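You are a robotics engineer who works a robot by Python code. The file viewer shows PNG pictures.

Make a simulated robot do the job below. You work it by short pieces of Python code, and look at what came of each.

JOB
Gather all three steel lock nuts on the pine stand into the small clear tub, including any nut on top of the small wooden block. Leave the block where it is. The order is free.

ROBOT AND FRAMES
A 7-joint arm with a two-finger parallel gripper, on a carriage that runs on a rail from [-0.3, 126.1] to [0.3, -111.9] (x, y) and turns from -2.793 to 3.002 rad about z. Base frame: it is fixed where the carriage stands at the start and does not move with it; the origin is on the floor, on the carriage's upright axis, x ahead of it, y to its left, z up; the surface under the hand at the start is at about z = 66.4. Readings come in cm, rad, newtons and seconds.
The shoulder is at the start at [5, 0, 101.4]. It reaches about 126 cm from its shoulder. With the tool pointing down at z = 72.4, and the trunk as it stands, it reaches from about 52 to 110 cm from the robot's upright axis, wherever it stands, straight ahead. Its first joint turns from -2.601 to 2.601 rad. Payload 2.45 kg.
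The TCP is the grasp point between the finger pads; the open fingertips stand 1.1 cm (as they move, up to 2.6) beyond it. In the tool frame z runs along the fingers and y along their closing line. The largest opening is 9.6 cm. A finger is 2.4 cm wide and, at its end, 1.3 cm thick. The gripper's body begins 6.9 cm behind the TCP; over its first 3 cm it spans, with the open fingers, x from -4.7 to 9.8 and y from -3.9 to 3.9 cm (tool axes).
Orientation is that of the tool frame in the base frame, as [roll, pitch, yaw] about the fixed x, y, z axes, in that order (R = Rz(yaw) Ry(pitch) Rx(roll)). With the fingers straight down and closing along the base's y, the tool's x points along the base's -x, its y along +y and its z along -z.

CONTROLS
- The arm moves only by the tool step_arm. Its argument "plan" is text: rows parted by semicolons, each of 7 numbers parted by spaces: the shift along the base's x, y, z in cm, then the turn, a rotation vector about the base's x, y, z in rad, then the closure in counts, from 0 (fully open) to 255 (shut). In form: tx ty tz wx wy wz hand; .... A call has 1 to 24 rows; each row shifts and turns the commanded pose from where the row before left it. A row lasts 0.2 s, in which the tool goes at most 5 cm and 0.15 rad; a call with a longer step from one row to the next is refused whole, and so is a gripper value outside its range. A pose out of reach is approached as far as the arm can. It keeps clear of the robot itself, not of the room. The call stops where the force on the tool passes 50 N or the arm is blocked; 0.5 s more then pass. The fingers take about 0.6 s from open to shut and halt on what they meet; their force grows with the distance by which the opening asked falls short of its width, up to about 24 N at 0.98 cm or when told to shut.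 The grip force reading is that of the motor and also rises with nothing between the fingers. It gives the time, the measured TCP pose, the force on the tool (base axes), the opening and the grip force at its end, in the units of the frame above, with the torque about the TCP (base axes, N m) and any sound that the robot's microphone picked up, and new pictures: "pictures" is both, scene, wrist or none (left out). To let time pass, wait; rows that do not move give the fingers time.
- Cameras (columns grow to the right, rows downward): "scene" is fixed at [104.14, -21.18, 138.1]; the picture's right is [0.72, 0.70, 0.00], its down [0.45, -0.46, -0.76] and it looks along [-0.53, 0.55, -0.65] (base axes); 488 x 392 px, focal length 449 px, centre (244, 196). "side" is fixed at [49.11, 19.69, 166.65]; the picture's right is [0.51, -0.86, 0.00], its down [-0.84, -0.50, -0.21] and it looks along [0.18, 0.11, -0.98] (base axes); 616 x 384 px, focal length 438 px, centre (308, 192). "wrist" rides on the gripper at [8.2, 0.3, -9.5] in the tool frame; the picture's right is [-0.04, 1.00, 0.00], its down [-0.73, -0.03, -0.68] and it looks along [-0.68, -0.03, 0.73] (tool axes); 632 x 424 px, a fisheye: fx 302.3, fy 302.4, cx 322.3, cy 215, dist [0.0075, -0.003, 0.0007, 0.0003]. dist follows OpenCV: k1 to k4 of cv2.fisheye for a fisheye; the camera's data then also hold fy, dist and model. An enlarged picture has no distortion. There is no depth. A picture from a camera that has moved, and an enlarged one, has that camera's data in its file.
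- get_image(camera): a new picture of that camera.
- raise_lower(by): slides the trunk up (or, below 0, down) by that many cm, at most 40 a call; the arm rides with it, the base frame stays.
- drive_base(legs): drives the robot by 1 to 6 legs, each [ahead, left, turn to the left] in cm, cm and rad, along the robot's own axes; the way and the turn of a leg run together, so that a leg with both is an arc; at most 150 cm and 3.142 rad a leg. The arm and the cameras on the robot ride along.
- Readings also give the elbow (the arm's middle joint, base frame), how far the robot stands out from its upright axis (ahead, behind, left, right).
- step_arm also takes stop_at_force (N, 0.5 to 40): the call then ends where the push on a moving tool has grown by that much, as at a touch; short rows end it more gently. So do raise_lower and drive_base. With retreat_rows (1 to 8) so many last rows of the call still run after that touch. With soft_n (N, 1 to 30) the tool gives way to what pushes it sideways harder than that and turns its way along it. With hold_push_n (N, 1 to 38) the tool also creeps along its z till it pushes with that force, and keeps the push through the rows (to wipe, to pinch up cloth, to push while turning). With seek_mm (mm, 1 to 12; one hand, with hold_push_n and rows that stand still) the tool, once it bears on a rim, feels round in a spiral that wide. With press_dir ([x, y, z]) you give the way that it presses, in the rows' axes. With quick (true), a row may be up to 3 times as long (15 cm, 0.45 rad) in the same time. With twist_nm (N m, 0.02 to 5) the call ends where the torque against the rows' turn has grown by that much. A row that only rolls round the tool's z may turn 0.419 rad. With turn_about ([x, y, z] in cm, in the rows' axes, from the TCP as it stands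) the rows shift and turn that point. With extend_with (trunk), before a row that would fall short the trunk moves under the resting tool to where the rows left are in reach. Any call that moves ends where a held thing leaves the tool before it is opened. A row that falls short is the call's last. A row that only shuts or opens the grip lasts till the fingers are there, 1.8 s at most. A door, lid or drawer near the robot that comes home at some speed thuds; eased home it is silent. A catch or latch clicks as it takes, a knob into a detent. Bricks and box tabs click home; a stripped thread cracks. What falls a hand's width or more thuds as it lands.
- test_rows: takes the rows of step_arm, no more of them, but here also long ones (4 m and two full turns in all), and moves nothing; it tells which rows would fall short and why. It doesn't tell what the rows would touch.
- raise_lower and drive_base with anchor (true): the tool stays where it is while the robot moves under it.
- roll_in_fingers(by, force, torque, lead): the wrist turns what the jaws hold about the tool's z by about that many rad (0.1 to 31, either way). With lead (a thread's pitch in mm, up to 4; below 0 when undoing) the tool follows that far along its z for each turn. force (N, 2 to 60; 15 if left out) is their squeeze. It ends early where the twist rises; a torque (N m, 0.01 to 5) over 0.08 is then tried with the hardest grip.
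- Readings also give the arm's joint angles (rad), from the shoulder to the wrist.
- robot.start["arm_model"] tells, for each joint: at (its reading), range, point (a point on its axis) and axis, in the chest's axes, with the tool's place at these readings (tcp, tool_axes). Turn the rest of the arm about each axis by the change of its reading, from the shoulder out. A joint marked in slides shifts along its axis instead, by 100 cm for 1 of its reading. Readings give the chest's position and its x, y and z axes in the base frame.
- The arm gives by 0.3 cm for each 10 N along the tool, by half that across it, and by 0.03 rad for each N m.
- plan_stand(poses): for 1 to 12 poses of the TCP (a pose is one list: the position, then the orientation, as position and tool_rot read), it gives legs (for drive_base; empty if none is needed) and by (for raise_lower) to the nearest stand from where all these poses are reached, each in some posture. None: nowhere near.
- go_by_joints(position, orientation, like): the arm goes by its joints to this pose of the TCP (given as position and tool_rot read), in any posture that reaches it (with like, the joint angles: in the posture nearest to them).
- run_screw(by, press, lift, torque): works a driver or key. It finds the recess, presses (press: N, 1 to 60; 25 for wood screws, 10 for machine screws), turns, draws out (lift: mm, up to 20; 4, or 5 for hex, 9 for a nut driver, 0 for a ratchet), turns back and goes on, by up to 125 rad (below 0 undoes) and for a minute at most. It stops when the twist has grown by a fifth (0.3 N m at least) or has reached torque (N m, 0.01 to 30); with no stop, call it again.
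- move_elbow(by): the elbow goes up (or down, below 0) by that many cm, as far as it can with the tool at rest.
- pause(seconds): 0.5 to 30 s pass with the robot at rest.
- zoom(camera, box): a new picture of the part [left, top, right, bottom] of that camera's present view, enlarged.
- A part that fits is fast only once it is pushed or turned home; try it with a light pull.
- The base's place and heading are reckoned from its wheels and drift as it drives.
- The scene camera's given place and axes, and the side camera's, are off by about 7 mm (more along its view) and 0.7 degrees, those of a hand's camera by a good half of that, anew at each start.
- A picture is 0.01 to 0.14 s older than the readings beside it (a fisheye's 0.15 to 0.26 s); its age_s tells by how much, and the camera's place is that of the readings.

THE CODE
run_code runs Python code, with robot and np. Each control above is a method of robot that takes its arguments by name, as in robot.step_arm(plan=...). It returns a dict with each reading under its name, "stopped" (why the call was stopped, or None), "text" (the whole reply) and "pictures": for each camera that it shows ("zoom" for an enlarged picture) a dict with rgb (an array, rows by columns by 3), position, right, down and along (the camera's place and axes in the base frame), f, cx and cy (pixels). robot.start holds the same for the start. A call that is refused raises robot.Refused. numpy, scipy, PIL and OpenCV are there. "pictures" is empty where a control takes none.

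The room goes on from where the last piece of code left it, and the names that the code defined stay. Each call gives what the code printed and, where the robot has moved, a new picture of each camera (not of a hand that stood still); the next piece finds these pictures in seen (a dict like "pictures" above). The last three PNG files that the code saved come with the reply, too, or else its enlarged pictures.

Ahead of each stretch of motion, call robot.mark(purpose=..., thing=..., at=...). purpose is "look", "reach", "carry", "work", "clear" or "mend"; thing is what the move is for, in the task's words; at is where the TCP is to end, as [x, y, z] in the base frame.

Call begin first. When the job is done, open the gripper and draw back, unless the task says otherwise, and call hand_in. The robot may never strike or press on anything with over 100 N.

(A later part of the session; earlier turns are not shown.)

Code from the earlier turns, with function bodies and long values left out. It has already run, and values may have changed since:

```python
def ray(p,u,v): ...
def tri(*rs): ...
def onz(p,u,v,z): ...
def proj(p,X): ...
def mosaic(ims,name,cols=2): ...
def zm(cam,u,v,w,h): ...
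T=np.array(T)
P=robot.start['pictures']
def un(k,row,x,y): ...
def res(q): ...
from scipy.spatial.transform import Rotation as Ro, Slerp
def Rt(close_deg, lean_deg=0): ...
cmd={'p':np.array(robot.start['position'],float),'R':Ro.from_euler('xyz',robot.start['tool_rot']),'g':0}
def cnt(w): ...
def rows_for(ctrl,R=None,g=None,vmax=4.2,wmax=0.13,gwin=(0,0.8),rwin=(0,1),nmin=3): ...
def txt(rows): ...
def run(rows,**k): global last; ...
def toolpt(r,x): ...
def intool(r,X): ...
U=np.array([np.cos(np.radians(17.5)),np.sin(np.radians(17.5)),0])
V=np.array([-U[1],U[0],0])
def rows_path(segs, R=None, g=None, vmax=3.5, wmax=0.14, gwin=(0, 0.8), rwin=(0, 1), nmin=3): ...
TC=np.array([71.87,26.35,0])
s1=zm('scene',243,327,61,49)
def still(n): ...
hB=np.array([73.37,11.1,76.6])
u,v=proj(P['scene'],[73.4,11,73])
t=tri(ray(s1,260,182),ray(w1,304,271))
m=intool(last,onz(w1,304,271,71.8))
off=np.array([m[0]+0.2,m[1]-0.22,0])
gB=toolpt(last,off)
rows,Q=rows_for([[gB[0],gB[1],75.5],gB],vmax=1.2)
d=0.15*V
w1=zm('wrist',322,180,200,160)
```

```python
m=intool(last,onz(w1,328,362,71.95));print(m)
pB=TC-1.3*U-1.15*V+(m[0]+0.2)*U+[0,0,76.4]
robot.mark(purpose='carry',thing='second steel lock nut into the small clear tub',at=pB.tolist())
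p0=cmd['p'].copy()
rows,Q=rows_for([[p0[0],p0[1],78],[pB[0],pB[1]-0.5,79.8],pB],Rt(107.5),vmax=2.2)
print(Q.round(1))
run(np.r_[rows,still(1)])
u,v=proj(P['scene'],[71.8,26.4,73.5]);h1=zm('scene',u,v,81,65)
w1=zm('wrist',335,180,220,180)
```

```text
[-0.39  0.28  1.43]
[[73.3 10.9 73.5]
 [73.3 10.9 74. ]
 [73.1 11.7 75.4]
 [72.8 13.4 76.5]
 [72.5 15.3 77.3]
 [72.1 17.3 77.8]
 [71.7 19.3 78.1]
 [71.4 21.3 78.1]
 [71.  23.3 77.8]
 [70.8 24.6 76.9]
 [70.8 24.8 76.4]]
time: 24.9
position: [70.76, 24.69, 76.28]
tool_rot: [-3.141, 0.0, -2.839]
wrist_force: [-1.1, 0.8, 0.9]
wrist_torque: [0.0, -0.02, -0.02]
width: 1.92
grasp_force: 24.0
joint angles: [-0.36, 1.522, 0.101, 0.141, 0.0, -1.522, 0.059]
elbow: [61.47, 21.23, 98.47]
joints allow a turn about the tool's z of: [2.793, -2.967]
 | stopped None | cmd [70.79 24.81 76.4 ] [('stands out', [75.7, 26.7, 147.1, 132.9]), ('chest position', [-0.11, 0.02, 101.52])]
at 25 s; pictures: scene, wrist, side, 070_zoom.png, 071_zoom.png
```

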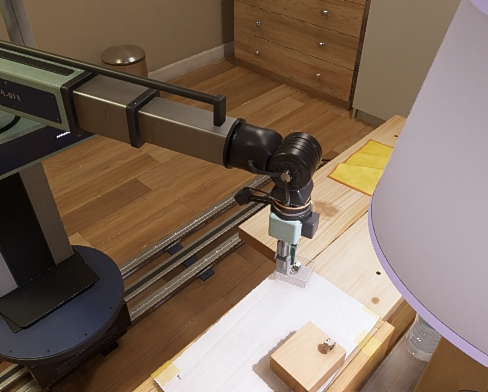

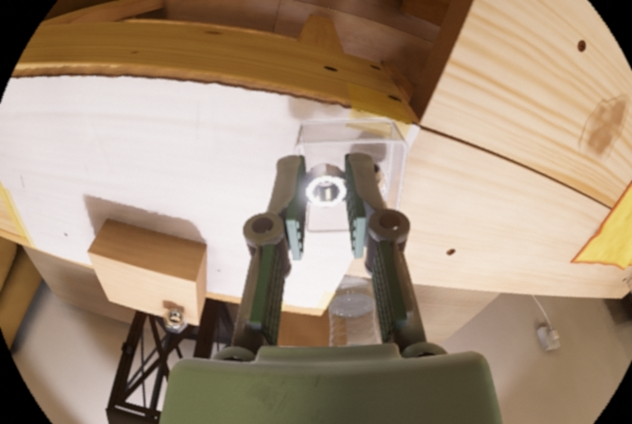

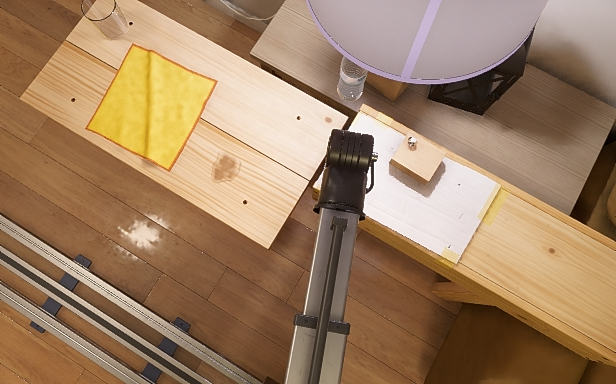

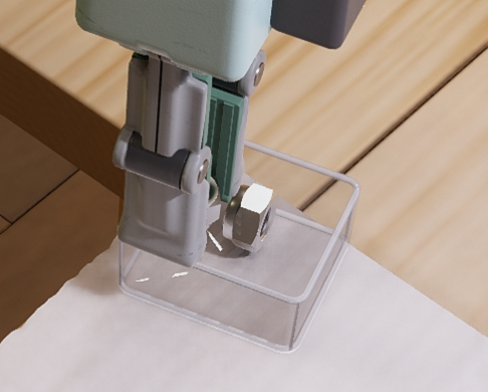

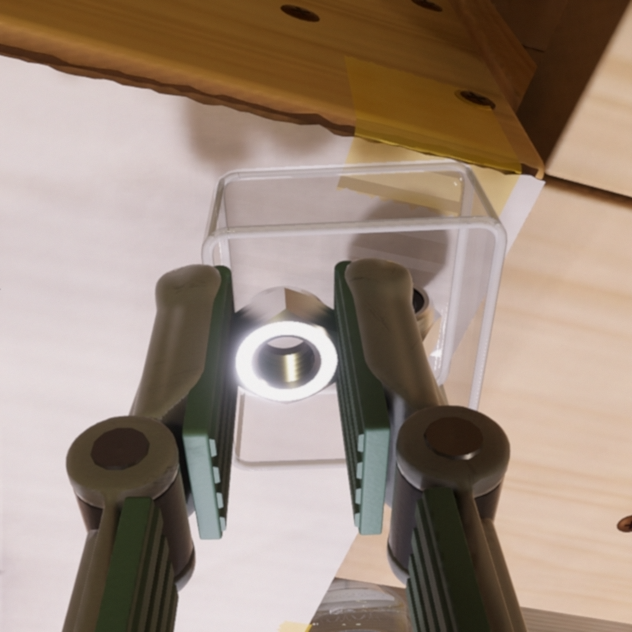

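```python
e={n:intool(last,onz(w1,*q,73.25)) for n,q in dict(near=(290,229),left=(207,252),right=(501,245),far=(290,463)).items()};print(e)
m=intool(last,onz(w1,286,361,76.28-1.43));print(m)
cl=(e['near'][0]-m[0]-1.1,m[1]-e['left'][1]-0.95);print('clear of rim centre lines',cl)
if min(cl)>0.3:
    robot.mark(purpose='clear',thing='second steel lock nut into the small clear tub',at=cmd['p'].tolist())
    run(np.array([[0,0,0,0,0,0,cnt(3.4)]]*2))
    h1=zm('scene',u,v,81,65)
    w1=zm('wrist',335,180,220,180)
```

```text
{'near': array([1.29, 0.34, 3.03]), 'left': array([ 0.88, -1.19,  3.03]), 'right': array([0.81, 4.16, 3.03]), 'far': array([-4.71,  0.16,  3.03])}
[-0.44  0.2   1.43]
clear of rim centre lines (np.float64(0.6299999999999999), np.float64(0.43999999999999995))
time: 25.8
position: [70.76, 24.69, 76.28]
tool_rot: [-3.141, 0.0, -2.839]
wrist_force: [0.2, 0.3, 0.6]
mean force: [-0.12, 0.36, 0.01]
wrist_torque: [-0.02, -0.01, 0.0]
width: 3.43
grasp_force: 0.0
joint angles: [-0.361, 1.522, 0.101, 0.141, 0.0, -1.522, 0.059]
elbow: [61.43, 21.35, 98.3]
joints allow a turn about the tool's z of: [2.793, -2.967]
 | stopped None | cmd [70.79 24.81 76.4 ] [('stands out', [75.7, 26.7, 147.1, 132.9]), ('chest position', [-0.11, 0.02, 101.52])]
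at 26 s; pictures: scene, wrist, side, 074_zoom.png, 075_zoom.png
```

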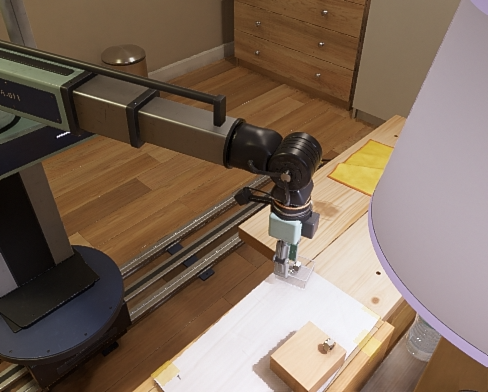

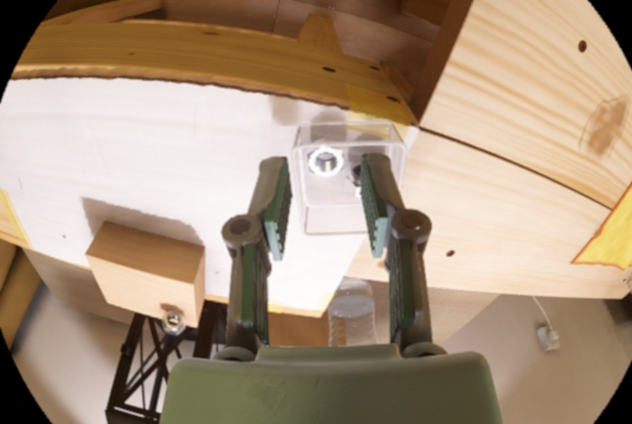

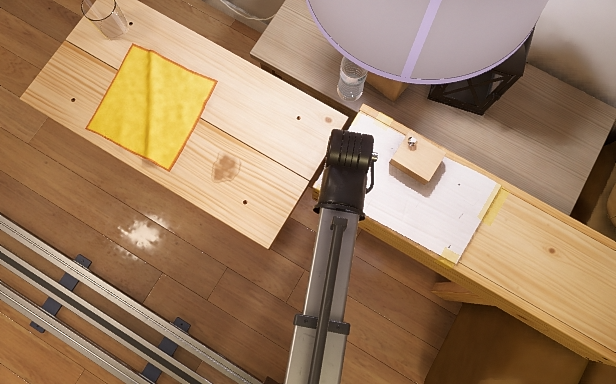

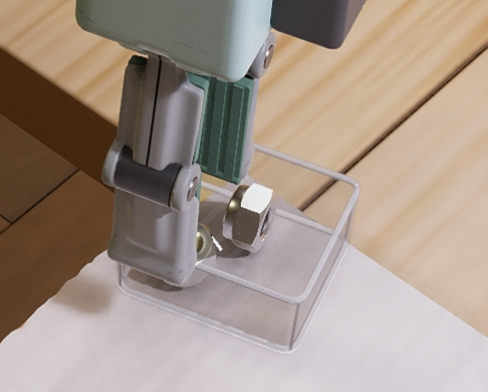

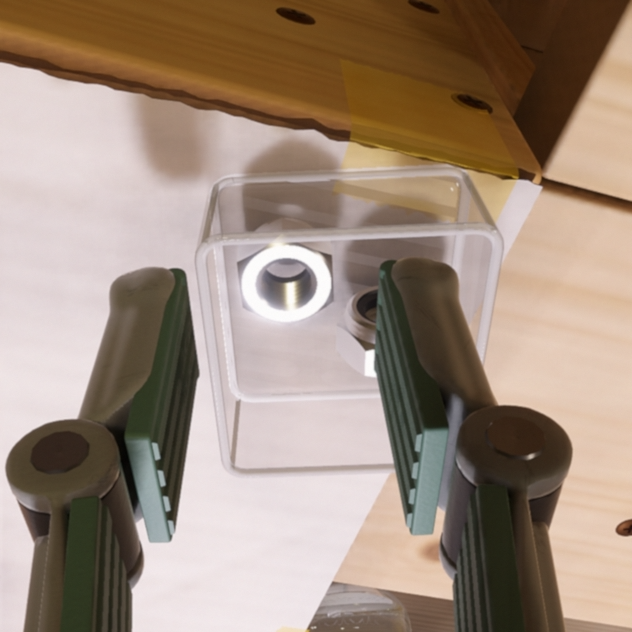

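```python
RC=Rt(172.5,-25);NCt=np.array([86.87,15.76,75.48])
gC=NCt-RC.apply([0.4,0,2.08]);hC=gC-RC.apply([0,0,3.3]);print(gC,hC,RC.as_matrix().round(2))
def check(rows):
    p=cmd['p'].copy();R=cmd['R'];out=[]
    for r in rows:
        p=p+r[:3];R=Ro.from_rotvec(r[3:6])*R
        W=p+R.apply([0,0,-21.7]);dh=np.hypot(W[0]-104.5,W[1]-29.55)-21;dv=max(0,100.7-W[2])
        low=min((p+R.apply([x,y,2.6]))[2] for x in(-1.2,1.2) for y in(-3.2,3.2))
        out.append(np.r_[p,W,np.hypot(max(dh,0),dv),low,(p+R.apply([9.8,0,-6.9]))[2]])
    np.set_printoptions(suppress=True,linewidth=150);print(np.array(out).round(1))
p0=cmd['p'].copy()
rows,Q=rows_for([p0+[0,0,5],hC-RC.apply([0,0,3.5])+[-1,0,0],hC],RC,cnt(3.6),vmax=3.0,rwin=(0.05,0.88))
check(rows);print(robot.test_rows(plan=txt(rows))['text'])
```

```text
[86.80258024 15.24789606 77.5341675 ] [86.62054315 13.86518713 80.5249832 ] [[-0.12 -0.99  0.06]
 [-0.9   0.13  0.42]
 [-0.42  0.   -0.91]]
[[ 70.8  24.8  76.8  70.8  24.8  98.5  13.2  74.2  83.7]
 [ 71.2  24.5  77.8  71.   24.3  99.5  12.9  75.2  84.6]
 [ 72.1  23.7  78.9  71.4  22.8 100.5  12.7  76.1  85.3]
 [ 73.4  22.6  79.8  72.2  20.8 101.4  12.4  77.   85.8]
 [ 74.8  21.5  80.5  73.2  18.7 101.9  12.1  77.6  86. ]
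 [ 76.3  20.3  81.   74.4  16.5 102.3  11.8  78.   86. ]
 [ 77.8  19.1  81.4  75.8  14.2 102.5  11.5  78.4  85.8]
 [ 79.4  18.   81.7  77.3  12.  102.5  11.3  78.7  85.6]
 [ 80.9  16.8  81.9  79.    9.9 102.4  11.2  78.9  85.2]
 [ 82.5  15.7  82.   80.8   7.8 102.1  11.2  79.   84.7]
 [ 84.1  14.7  81.9  82.8   5.8 101.6  11.2  79.   84.1]
 [ 85.6  13.9  81.5  84.4   4.8 101.1  10.9  78.6  83.6]
 [ 86.4  13.8  80.8  85.2   4.7 100.5  10.5  78.   83. ]
 [ 86.6  13.9  80.5  85.4   4.8 100.2  10.3  77.7  82.6]]
every row is in reach
at 26 s; pictures: scene, wrist, side
```

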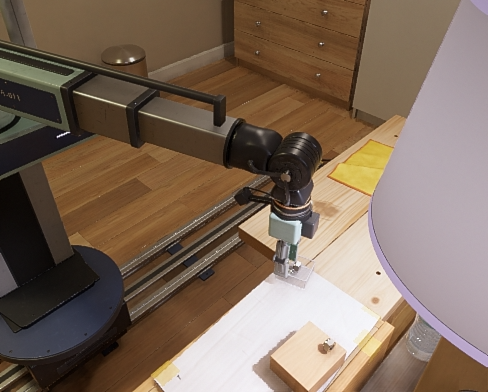

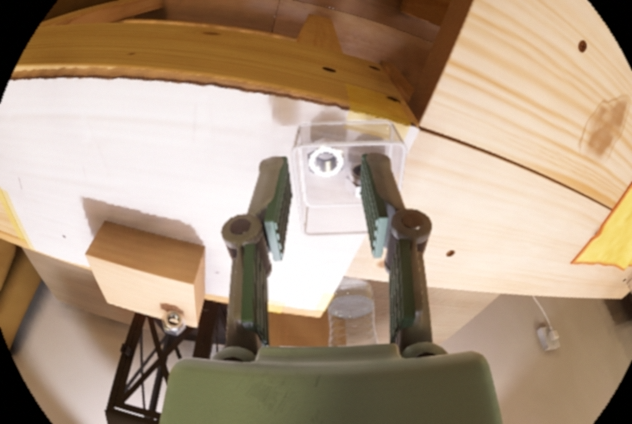

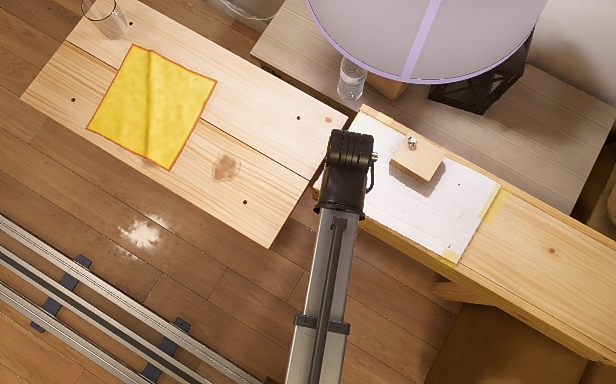

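```python
robot.mark(purpose='reach',thing='steel lock nut on the wooden block',at=hC.tolist())
run(np.r_[rows,still(1)])
u,v=proj(P['scene'],NCt);h1=zm('scene',u,v,81,65)
u2,v2=proj(P['side'],NCt);h2=zm('side',u2,v2,96,60)
w1=zm('wrist',322,170,200,160)
print(proj(w1,NCt))
```

```text
time: 29.0
position: [86.73, 13.82, 80.54]
tool_rot: [-3.138, 0.437, -1.708]
wrist_force: [-0.3, -0.2, -0.1]
wrist_torque: [-0.01, -0.01, -0.03]
width: 3.73
grasp_force: 0.1
joint angles: [-0.059, 1.555, 0.154, 0.192, 0.429, -1.47, -1.4]
elbow: [75.36, 4.1, 100.2]
joints allow a turn about the tool's z of: [4.363, -1.571]
 | stopped None | cmd [86.62 13.87 80.52] [('stands out', [90.4, 26.7, 147.1, 132.9]), ('chest position', [-0.11, 0.02, 101.52])]
[315.62940649 240.50057343]
at 29 s; pictures: scene, wrist, side, 080_zoom.png, 081_zoom.png, 082_zoom.png
```

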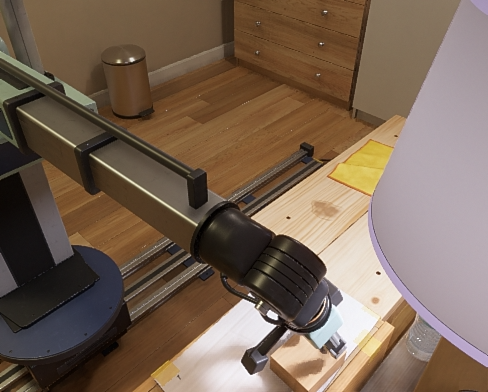

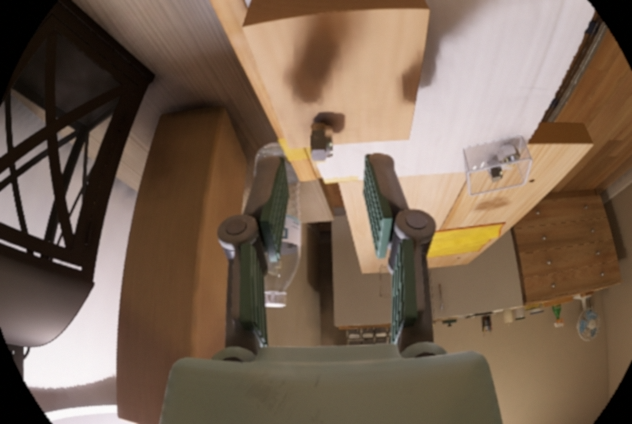

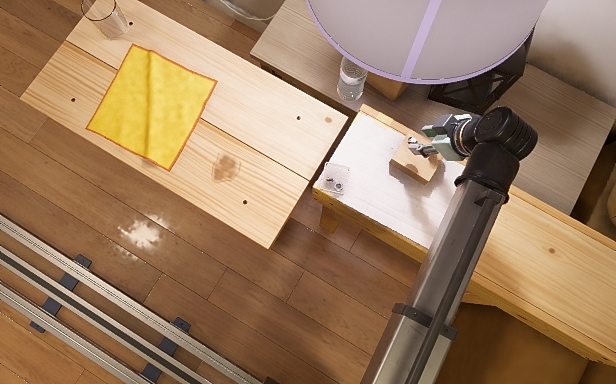

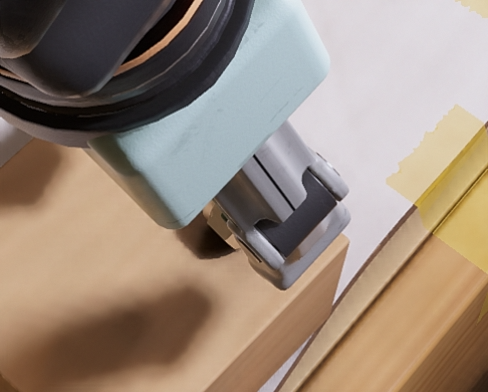

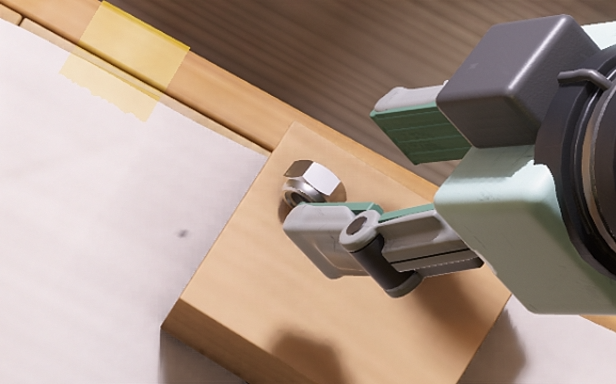

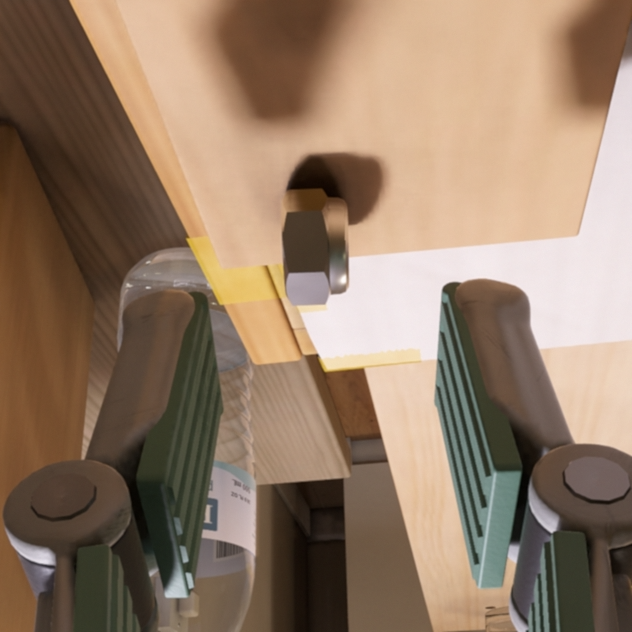

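```python
cs=[]
for a_,b_ in (((207,296),(415,165)),((224,410),(370,113))):
    t=tri(ray(w1,*a_),ray(h2,*b_));cs.append(intool(last,t[0]));print('tip',t,cs[-1])
t=tri(ray(w1,308,288),ray(h2,321,179));print('top',t,intool(last,t[0]))
cen=intool(last,t[0]-[0,0,0.95])+[0,0.19,0];bias=np.mean(cs,0)-[0,-1.865,2.43];print(cen,bias,cen-bias,toolpt(last,cen-bias))
```

```text
tip (array([88.26, 13.28, 78.18]), [0.13, 0.13]) [ 1.29 -1.58  2.01]
tip (array([88.64, 15.46, 79.06]), [0.19, 0.19]) [-1.08 -1.66  2.15]
top (array([87.02, 15.66, 76.59]), [0.02, 0.02]) [-0.02 -0.02  4.37]
[0.39 0.17 5.23] [ 0.105  0.245 -0.35 ] [ 0.285 -0.075  5.58 ] [87.11182091 15.89047409 75.36403634]
at 29 s; pictures: none, as the robot has not moved
```

```python
NCt=np.array([87.05,15.85,75.43]);gC=NCt-RC.apply([0.35,0,2.1]);print(gC)
robot.mark(purpose='reach',thing='steel lock nut on the wooden block',at=gC.tolist())
rows,Q=rows_for([gC-RC.apply([0,0,2.3]),gC],vmax=1.2)
run(rows,stop_at_force=3)
if not last['stopped']:
    run(np.array([[0,0,0,0,0,0,200],[0,0,0,0,0,0,255],[0,0,0,0,0,0,255]]))
h2=zm('side',u2,v2,96,60)
w1=zm('wrist',322,180,200,160)
t2=zm('side',335,178,77,48)
```

```text
[86.97556214 15.28458829 77.48116274]
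time: 30.9
position: [86.96, 15.37, 77.46]
tool_rot: [-3.138, 0.437, -1.708]
wrist_force: [-1.3, 0.5, -0.6]
wrist_torque: [0.02, 0.01, 0.02]
width: 3.73
grasp_force: 0.0
joint angles: [-0.077, 1.517, 0.155, 0.194, 0.429, -1.428, -1.398]
elbow: [75.72, 5.48, 97.57]
joints allow a turn about the tool's z of: [4.363, -1.571]
 | stopped None | cmd [86.98 15.28 77.48] [('stands out', [90.8, 26.7, 147.1, 132.9]), ('chest position', [-0.11, 0.02, 101.52])]
time: 32.0
position: [86.95, 15.38, 77.46]
tool_rot: [-3.138, 0.437, -1.708]
wrist_force: [0.4, 0.7, -0.4]
mean force: [0.28, -0.01, 0.14]
wrist_torque: [0.02, -0.02, -0.01]
width: 1.24
grasp_force: 23.6
joint angles: [-0.079, 1.517, 0.155, 0.194, 0.429, -1.428, -1.398]
elbow: [75.72, 5.48, 97.57]
joints allow a turn about the tool's z of: [4.363, -1.571]
 | stopped None | cmd [86.98 15.28 77.48] [('stands out', [90.4, 26.7, 147.1, 132.9]), ('chest position', [-0.11, 0.02, 101.52])]
at 32 s; pictures: scene, wrist, side, 086_zoom.png, 087_zoom.png, 088_zoom.png
```

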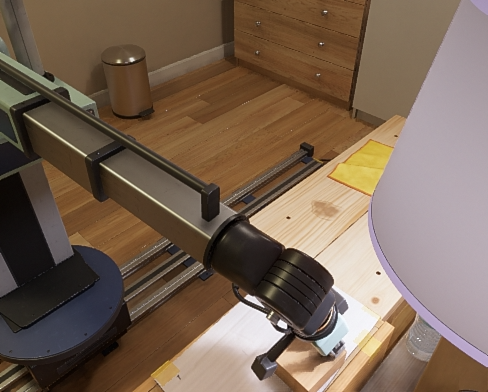

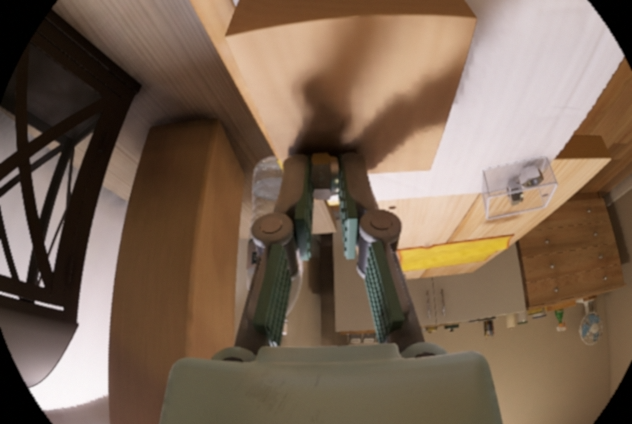

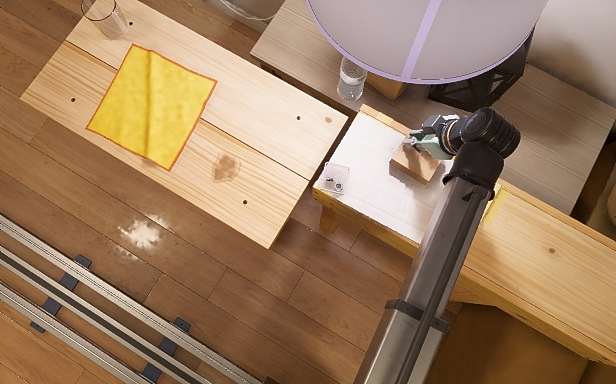

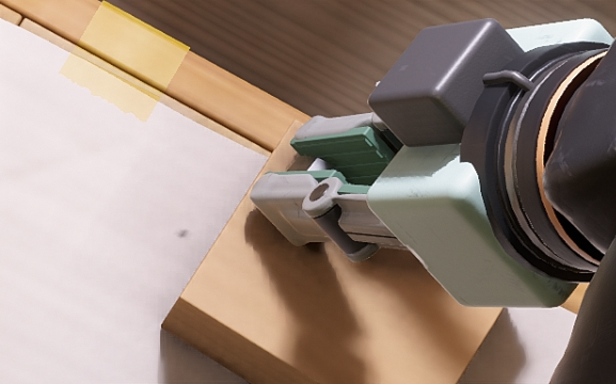

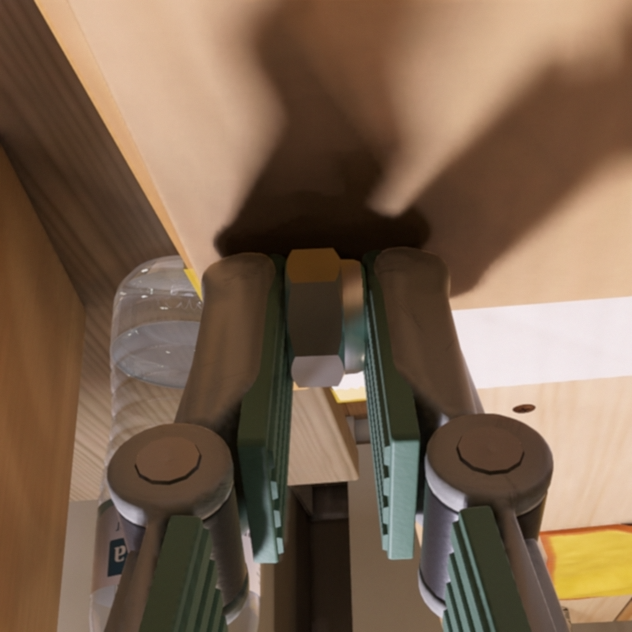

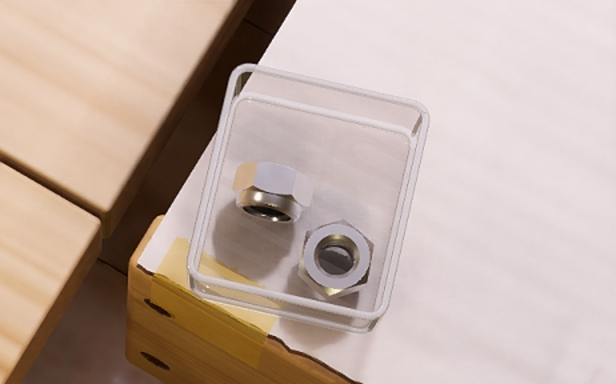

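```python
pC=TC+1.4*U-0.8*V-RC.apply([0.4,0,2.1]);pC[2]=76.7
p0=cmd['p'].copy()
rows,Q=rows_for([p0+[-0.3,-1.0,3.6],pC+[0.5,-1,3.6],pC],vmax=2.2)
check(rows);t=robot.test_rows(plan=txt(rows))['text'];print(t)
if 'every row' in t:
    robot.mark(purpose='carry',thing='third steel lock nut into the small clear tub',at=pC.tolist())
    run(np.r_[rows,still(1)])
    u,v=proj(P['scene'],[71.8,26.4,73.5]);h1=zm('scene',u,v,81,65)
    t2=zm('side',335,178,77,48)
    w1=zm('wrist',335,180,220,180)
```

```text
[[86.8 15.2 78.  85.6  6.1 97.7  9.6 75.1 80.1]
 [85.8 15.7 79.  84.6  6.6 98.6  9.6 76.1 81.1]
 [84.2 16.7 79.5 83.   7.6 99.2  9.8 76.7 81.7]
 [82.5 18.  79.8 81.3  8.9 99.4 10.2 76.9 81.9]
 [80.7 19.3 79.8 79.5 10.2 99.5 10.7 76.9 81.9]
 [79.  20.6 79.7 77.8 11.5 99.3 11.3 76.8 81.8]
 [77.4 21.9 79.4 76.2 12.8 99.  12.  76.5 81.5]
 [75.8 23.2 78.9 74.6 14.2 98.6 12.8 76.  81. ]
 [74.3 24.5 78.1 73.1 15.4 97.8 13.7 75.3 80.2]
 [73.5 25.3 77.2 72.3 16.2 96.8 14.4 74.3 79.3]
 [73.4 25.5 76.7 72.2 16.4 96.4 14.6 73.8 78.8]]
every row is in reach
time: 34.7
position: [73.39, 25.46, 76.66]
tool_rot: [-3.138, 0.437, -1.708]
wrist_force: [1.2, 0.2, 0.4]
wrist_torque: [0.02, 0.05, -0.03]
width: 1.24
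grasp_force: 24.1
joint angles: [-0.241, 1.496, 0.098, 0.134, 0.414, -1.342, -1.255]
elbow: [62.43, 13.92, 97.13]
joints allow a turn about the tool's z of: [4.189, -1.745]
 | stopped None | cmd [73.38 25.49 76.7 ] [('stands out', [76.8, 26.7, 147.1, 132.9]), ('chest position', [-0.11, 0.02, 101.52])]
at 35 s; pictures: scene, wrist, side, 092_zoom.png, 093_zoom.png, 094_zoom.png
```

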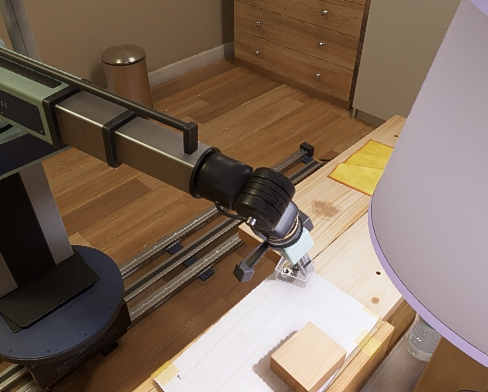

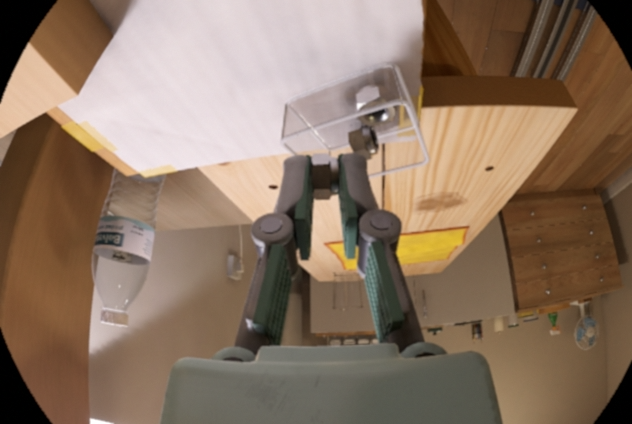

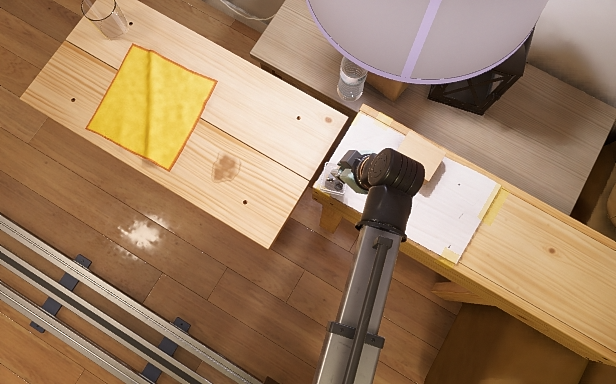

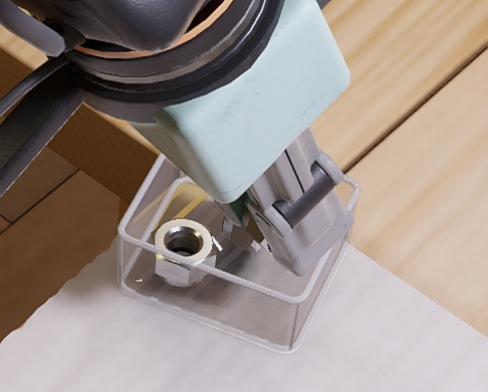

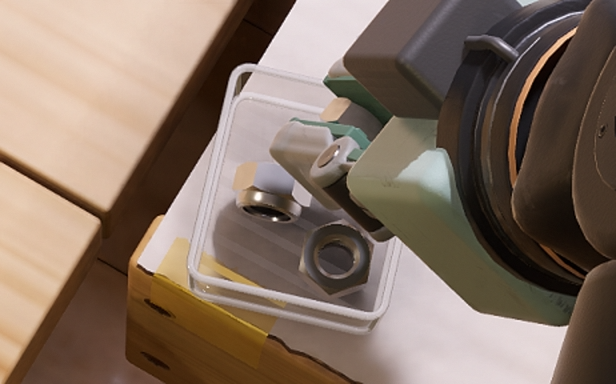

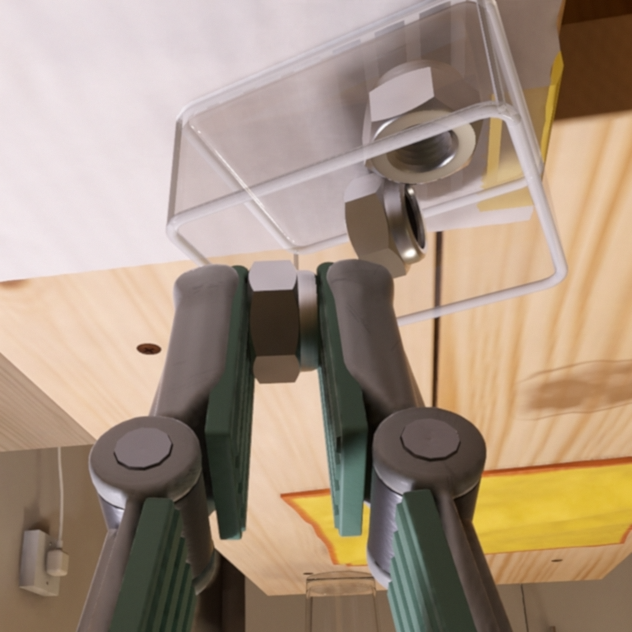

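```python
X=onz(t2,333,98,74.5)
ax=RC.apply([0,1,0]);lat=np.array([-np.sin(np.radians(7.5)),-np.cos(np.radians(7.5)),0])
cor=[X-0.1*ax+i*1.2*ax+j*2.2*lat-T.mean(0) for i in(0,1) for j in (0,1)]
uv=np.array([[c_@U,c_@V] for c_ in cor]);print(uv.round(2))
if uv[:,0].max()<2.8 and uv[:,1].min()>-2.4:
    robot.mark(purpose='clear',thing='third steel lock nut into the small clear tub',at=cmd['p'].tolist())
    run(np.array([[0,0,0,0,0,0,cnt(3.0)]]*2))
    h1=zm('scene',u,v,81,65)
    t2=zm('side',335,178,77,48)
    w1=zm('wrist',335,150,220,180)
```

```text
[[ 2.5  -0.11]
 [ 1.57 -2.1 ]
 [ 1.41  0.4 ]
 [ 0.49 -1.59]]
time: 35.4
position: [73.39, 25.47, 76.65]
tool_rot: [-3.138, 0.437, -1.708]
wrist_force: [0.3, -0.6, 0.3]
mean force: [-0.03, 0.05, -0.23]
wrist_torque: [-0.02, -0.02, 0.01]
width: 3.0
grasp_force: 0.0
joint angles: [-0.241, 1.496, 0.098, 0.134, 0.414, -1.342, -1.255]
elbow: [62.43, 13.92, 97.13]
joints allow a turn about the tool's z of: [4.189, -1.745]
 | stopped None | cmd [73.38 25.49 76.7 ] [('stands out', [76.8, 26.7, 147.1, 132.9]), ('chest position', [-0.11, 0.02, 101.52])]
at 35 s; pictures: scene, wrist, side, 097_zoom.png, 098_zoom.png, 099_zoom.png
```

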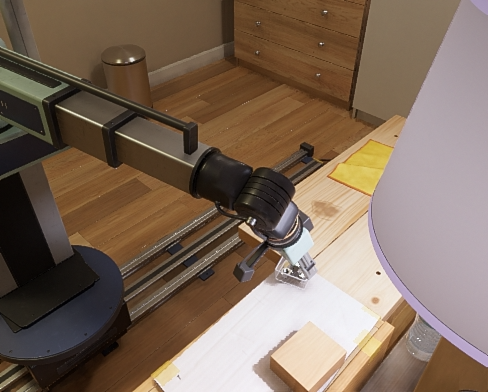

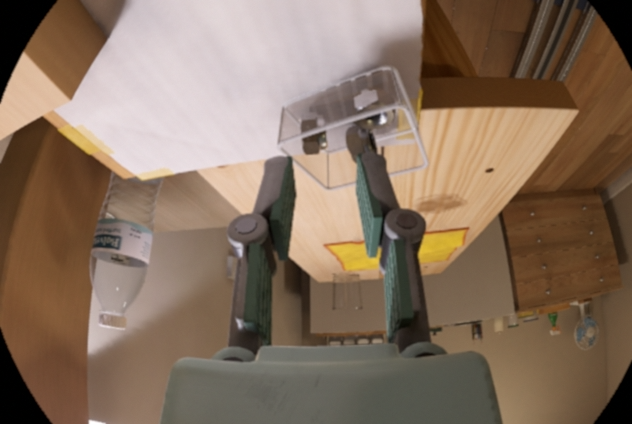

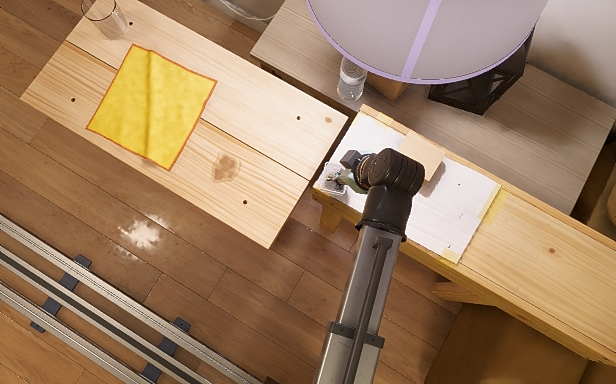

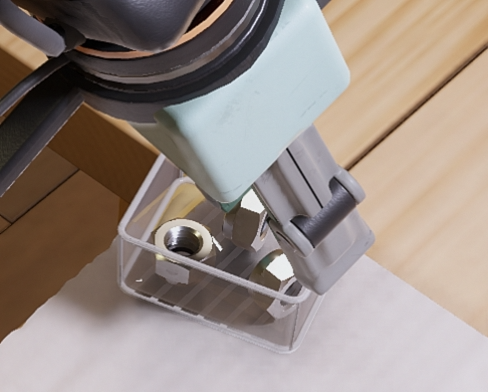

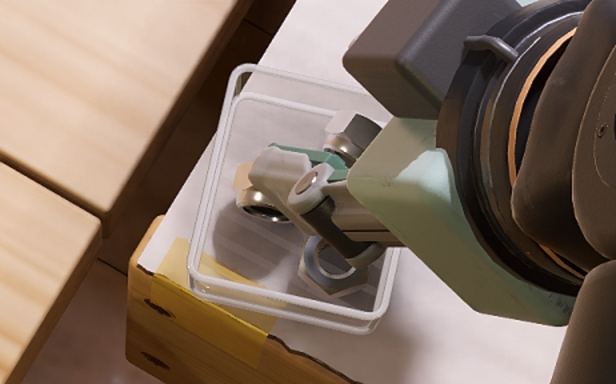

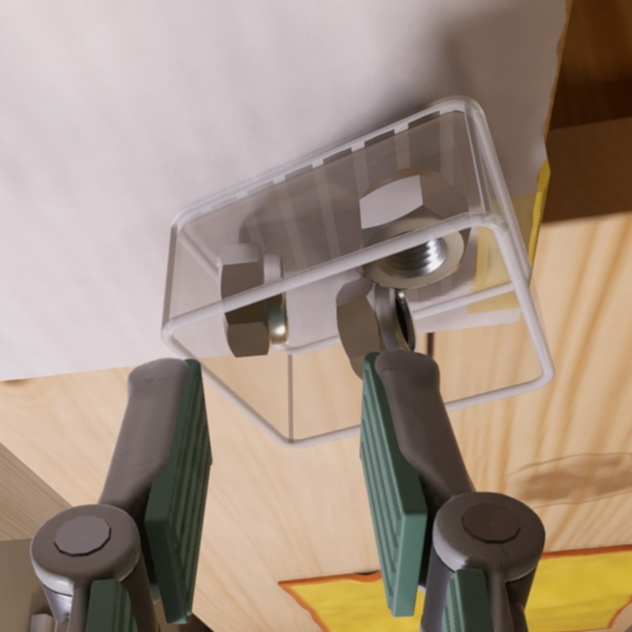

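```python
p0=cmd['p'].copy();pe=np.array([66,17,93.])
rows,Q=rows_for([p0-RC.apply([0,0,8]),pe],g=0,vmax=3.5,gwin=(0.15,0.9))
check(rows);t=robot.test_rows(plan=txt(rows))['text'];print(t)
if 'every row' in t:
    robot.mark(purpose='clear',thing='small clear tub with the three nuts',at=pe.tolist())
    run(rows)
    t1=zm('scene',295,270,61,49)
    z2b=robot.zoom(camera='side',box=[300,110,480,260])
```

```text
[[ 73.3  25.   77.7  72.1  15.9  97.3  14.5  74.8  79.8]
 [ 72.8  23.9  80.1  71.6  14.8  99.7  15.   77.2  82.2]
 [ 72.   22.5  82.8  70.8  13.4 102.4  16.4  79.9  84.9]
 [ 70.9  21.2  85.3  69.7  12.1 105.   18.   82.5  87.4]
 [ 69.5  19.9  87.8  68.3  10.8 107.5  19.8  85.   89.9]
 [ 68.   18.6  90.2  66.8   9.5 109.9  21.7  87.3  92.3]
 [ 66.6  17.4  92.2  65.4   8.3 111.9  23.5  89.4  94.3]
 [ 66.   17.   93.   64.8   7.9 112.7  24.2  90.1  95.1]]
every row is in reach
time: 37.5
position: [66.03, 16.9, 92.89]
tool_rot: [3.14, 0.435, -1.708]
wrist_force: [1.0, 0.5, -0.1]
wrist_torque: [0.02, -0.03, -0.02]
width: 9.58
grasp_force: 0.1
joint angles: [-0.133, 1.754, 0.059, 0.094, 0.419, -1.627, -1.251]
elbow: [54.93, 6.77, 110.53]
joints allow a turn about the tool's z of: [4.189, -1.745]
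 | stopped None | cmd [66. 17. 93.] [('stands out', [72.8, 26.7, 147.1, 132.9]), ('chest position', [-0.11, 0.02, 101.52])]
at 37 s; pictures: scene, wrist, side, 103_zoom.png, 104_zoom.png
```

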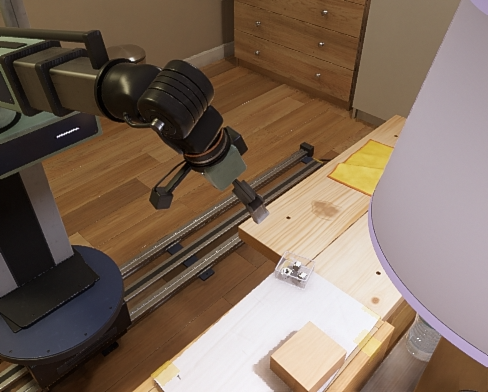

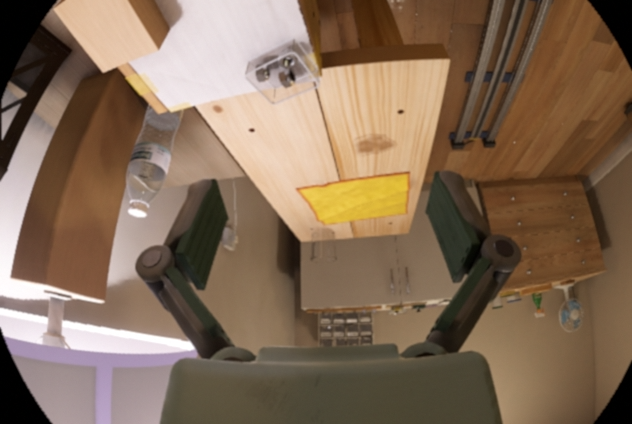

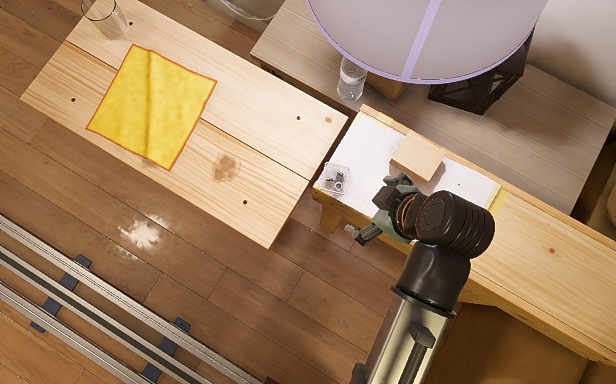

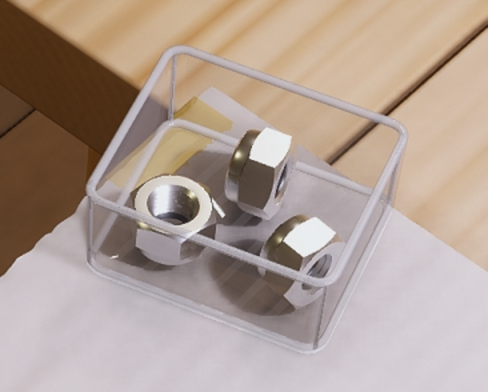

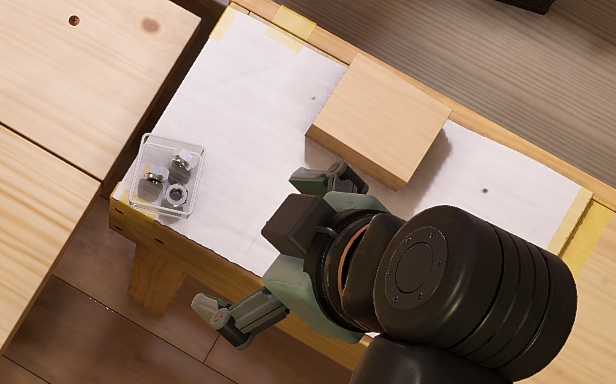

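Request:
hand_in()

```text
Handed in.
```

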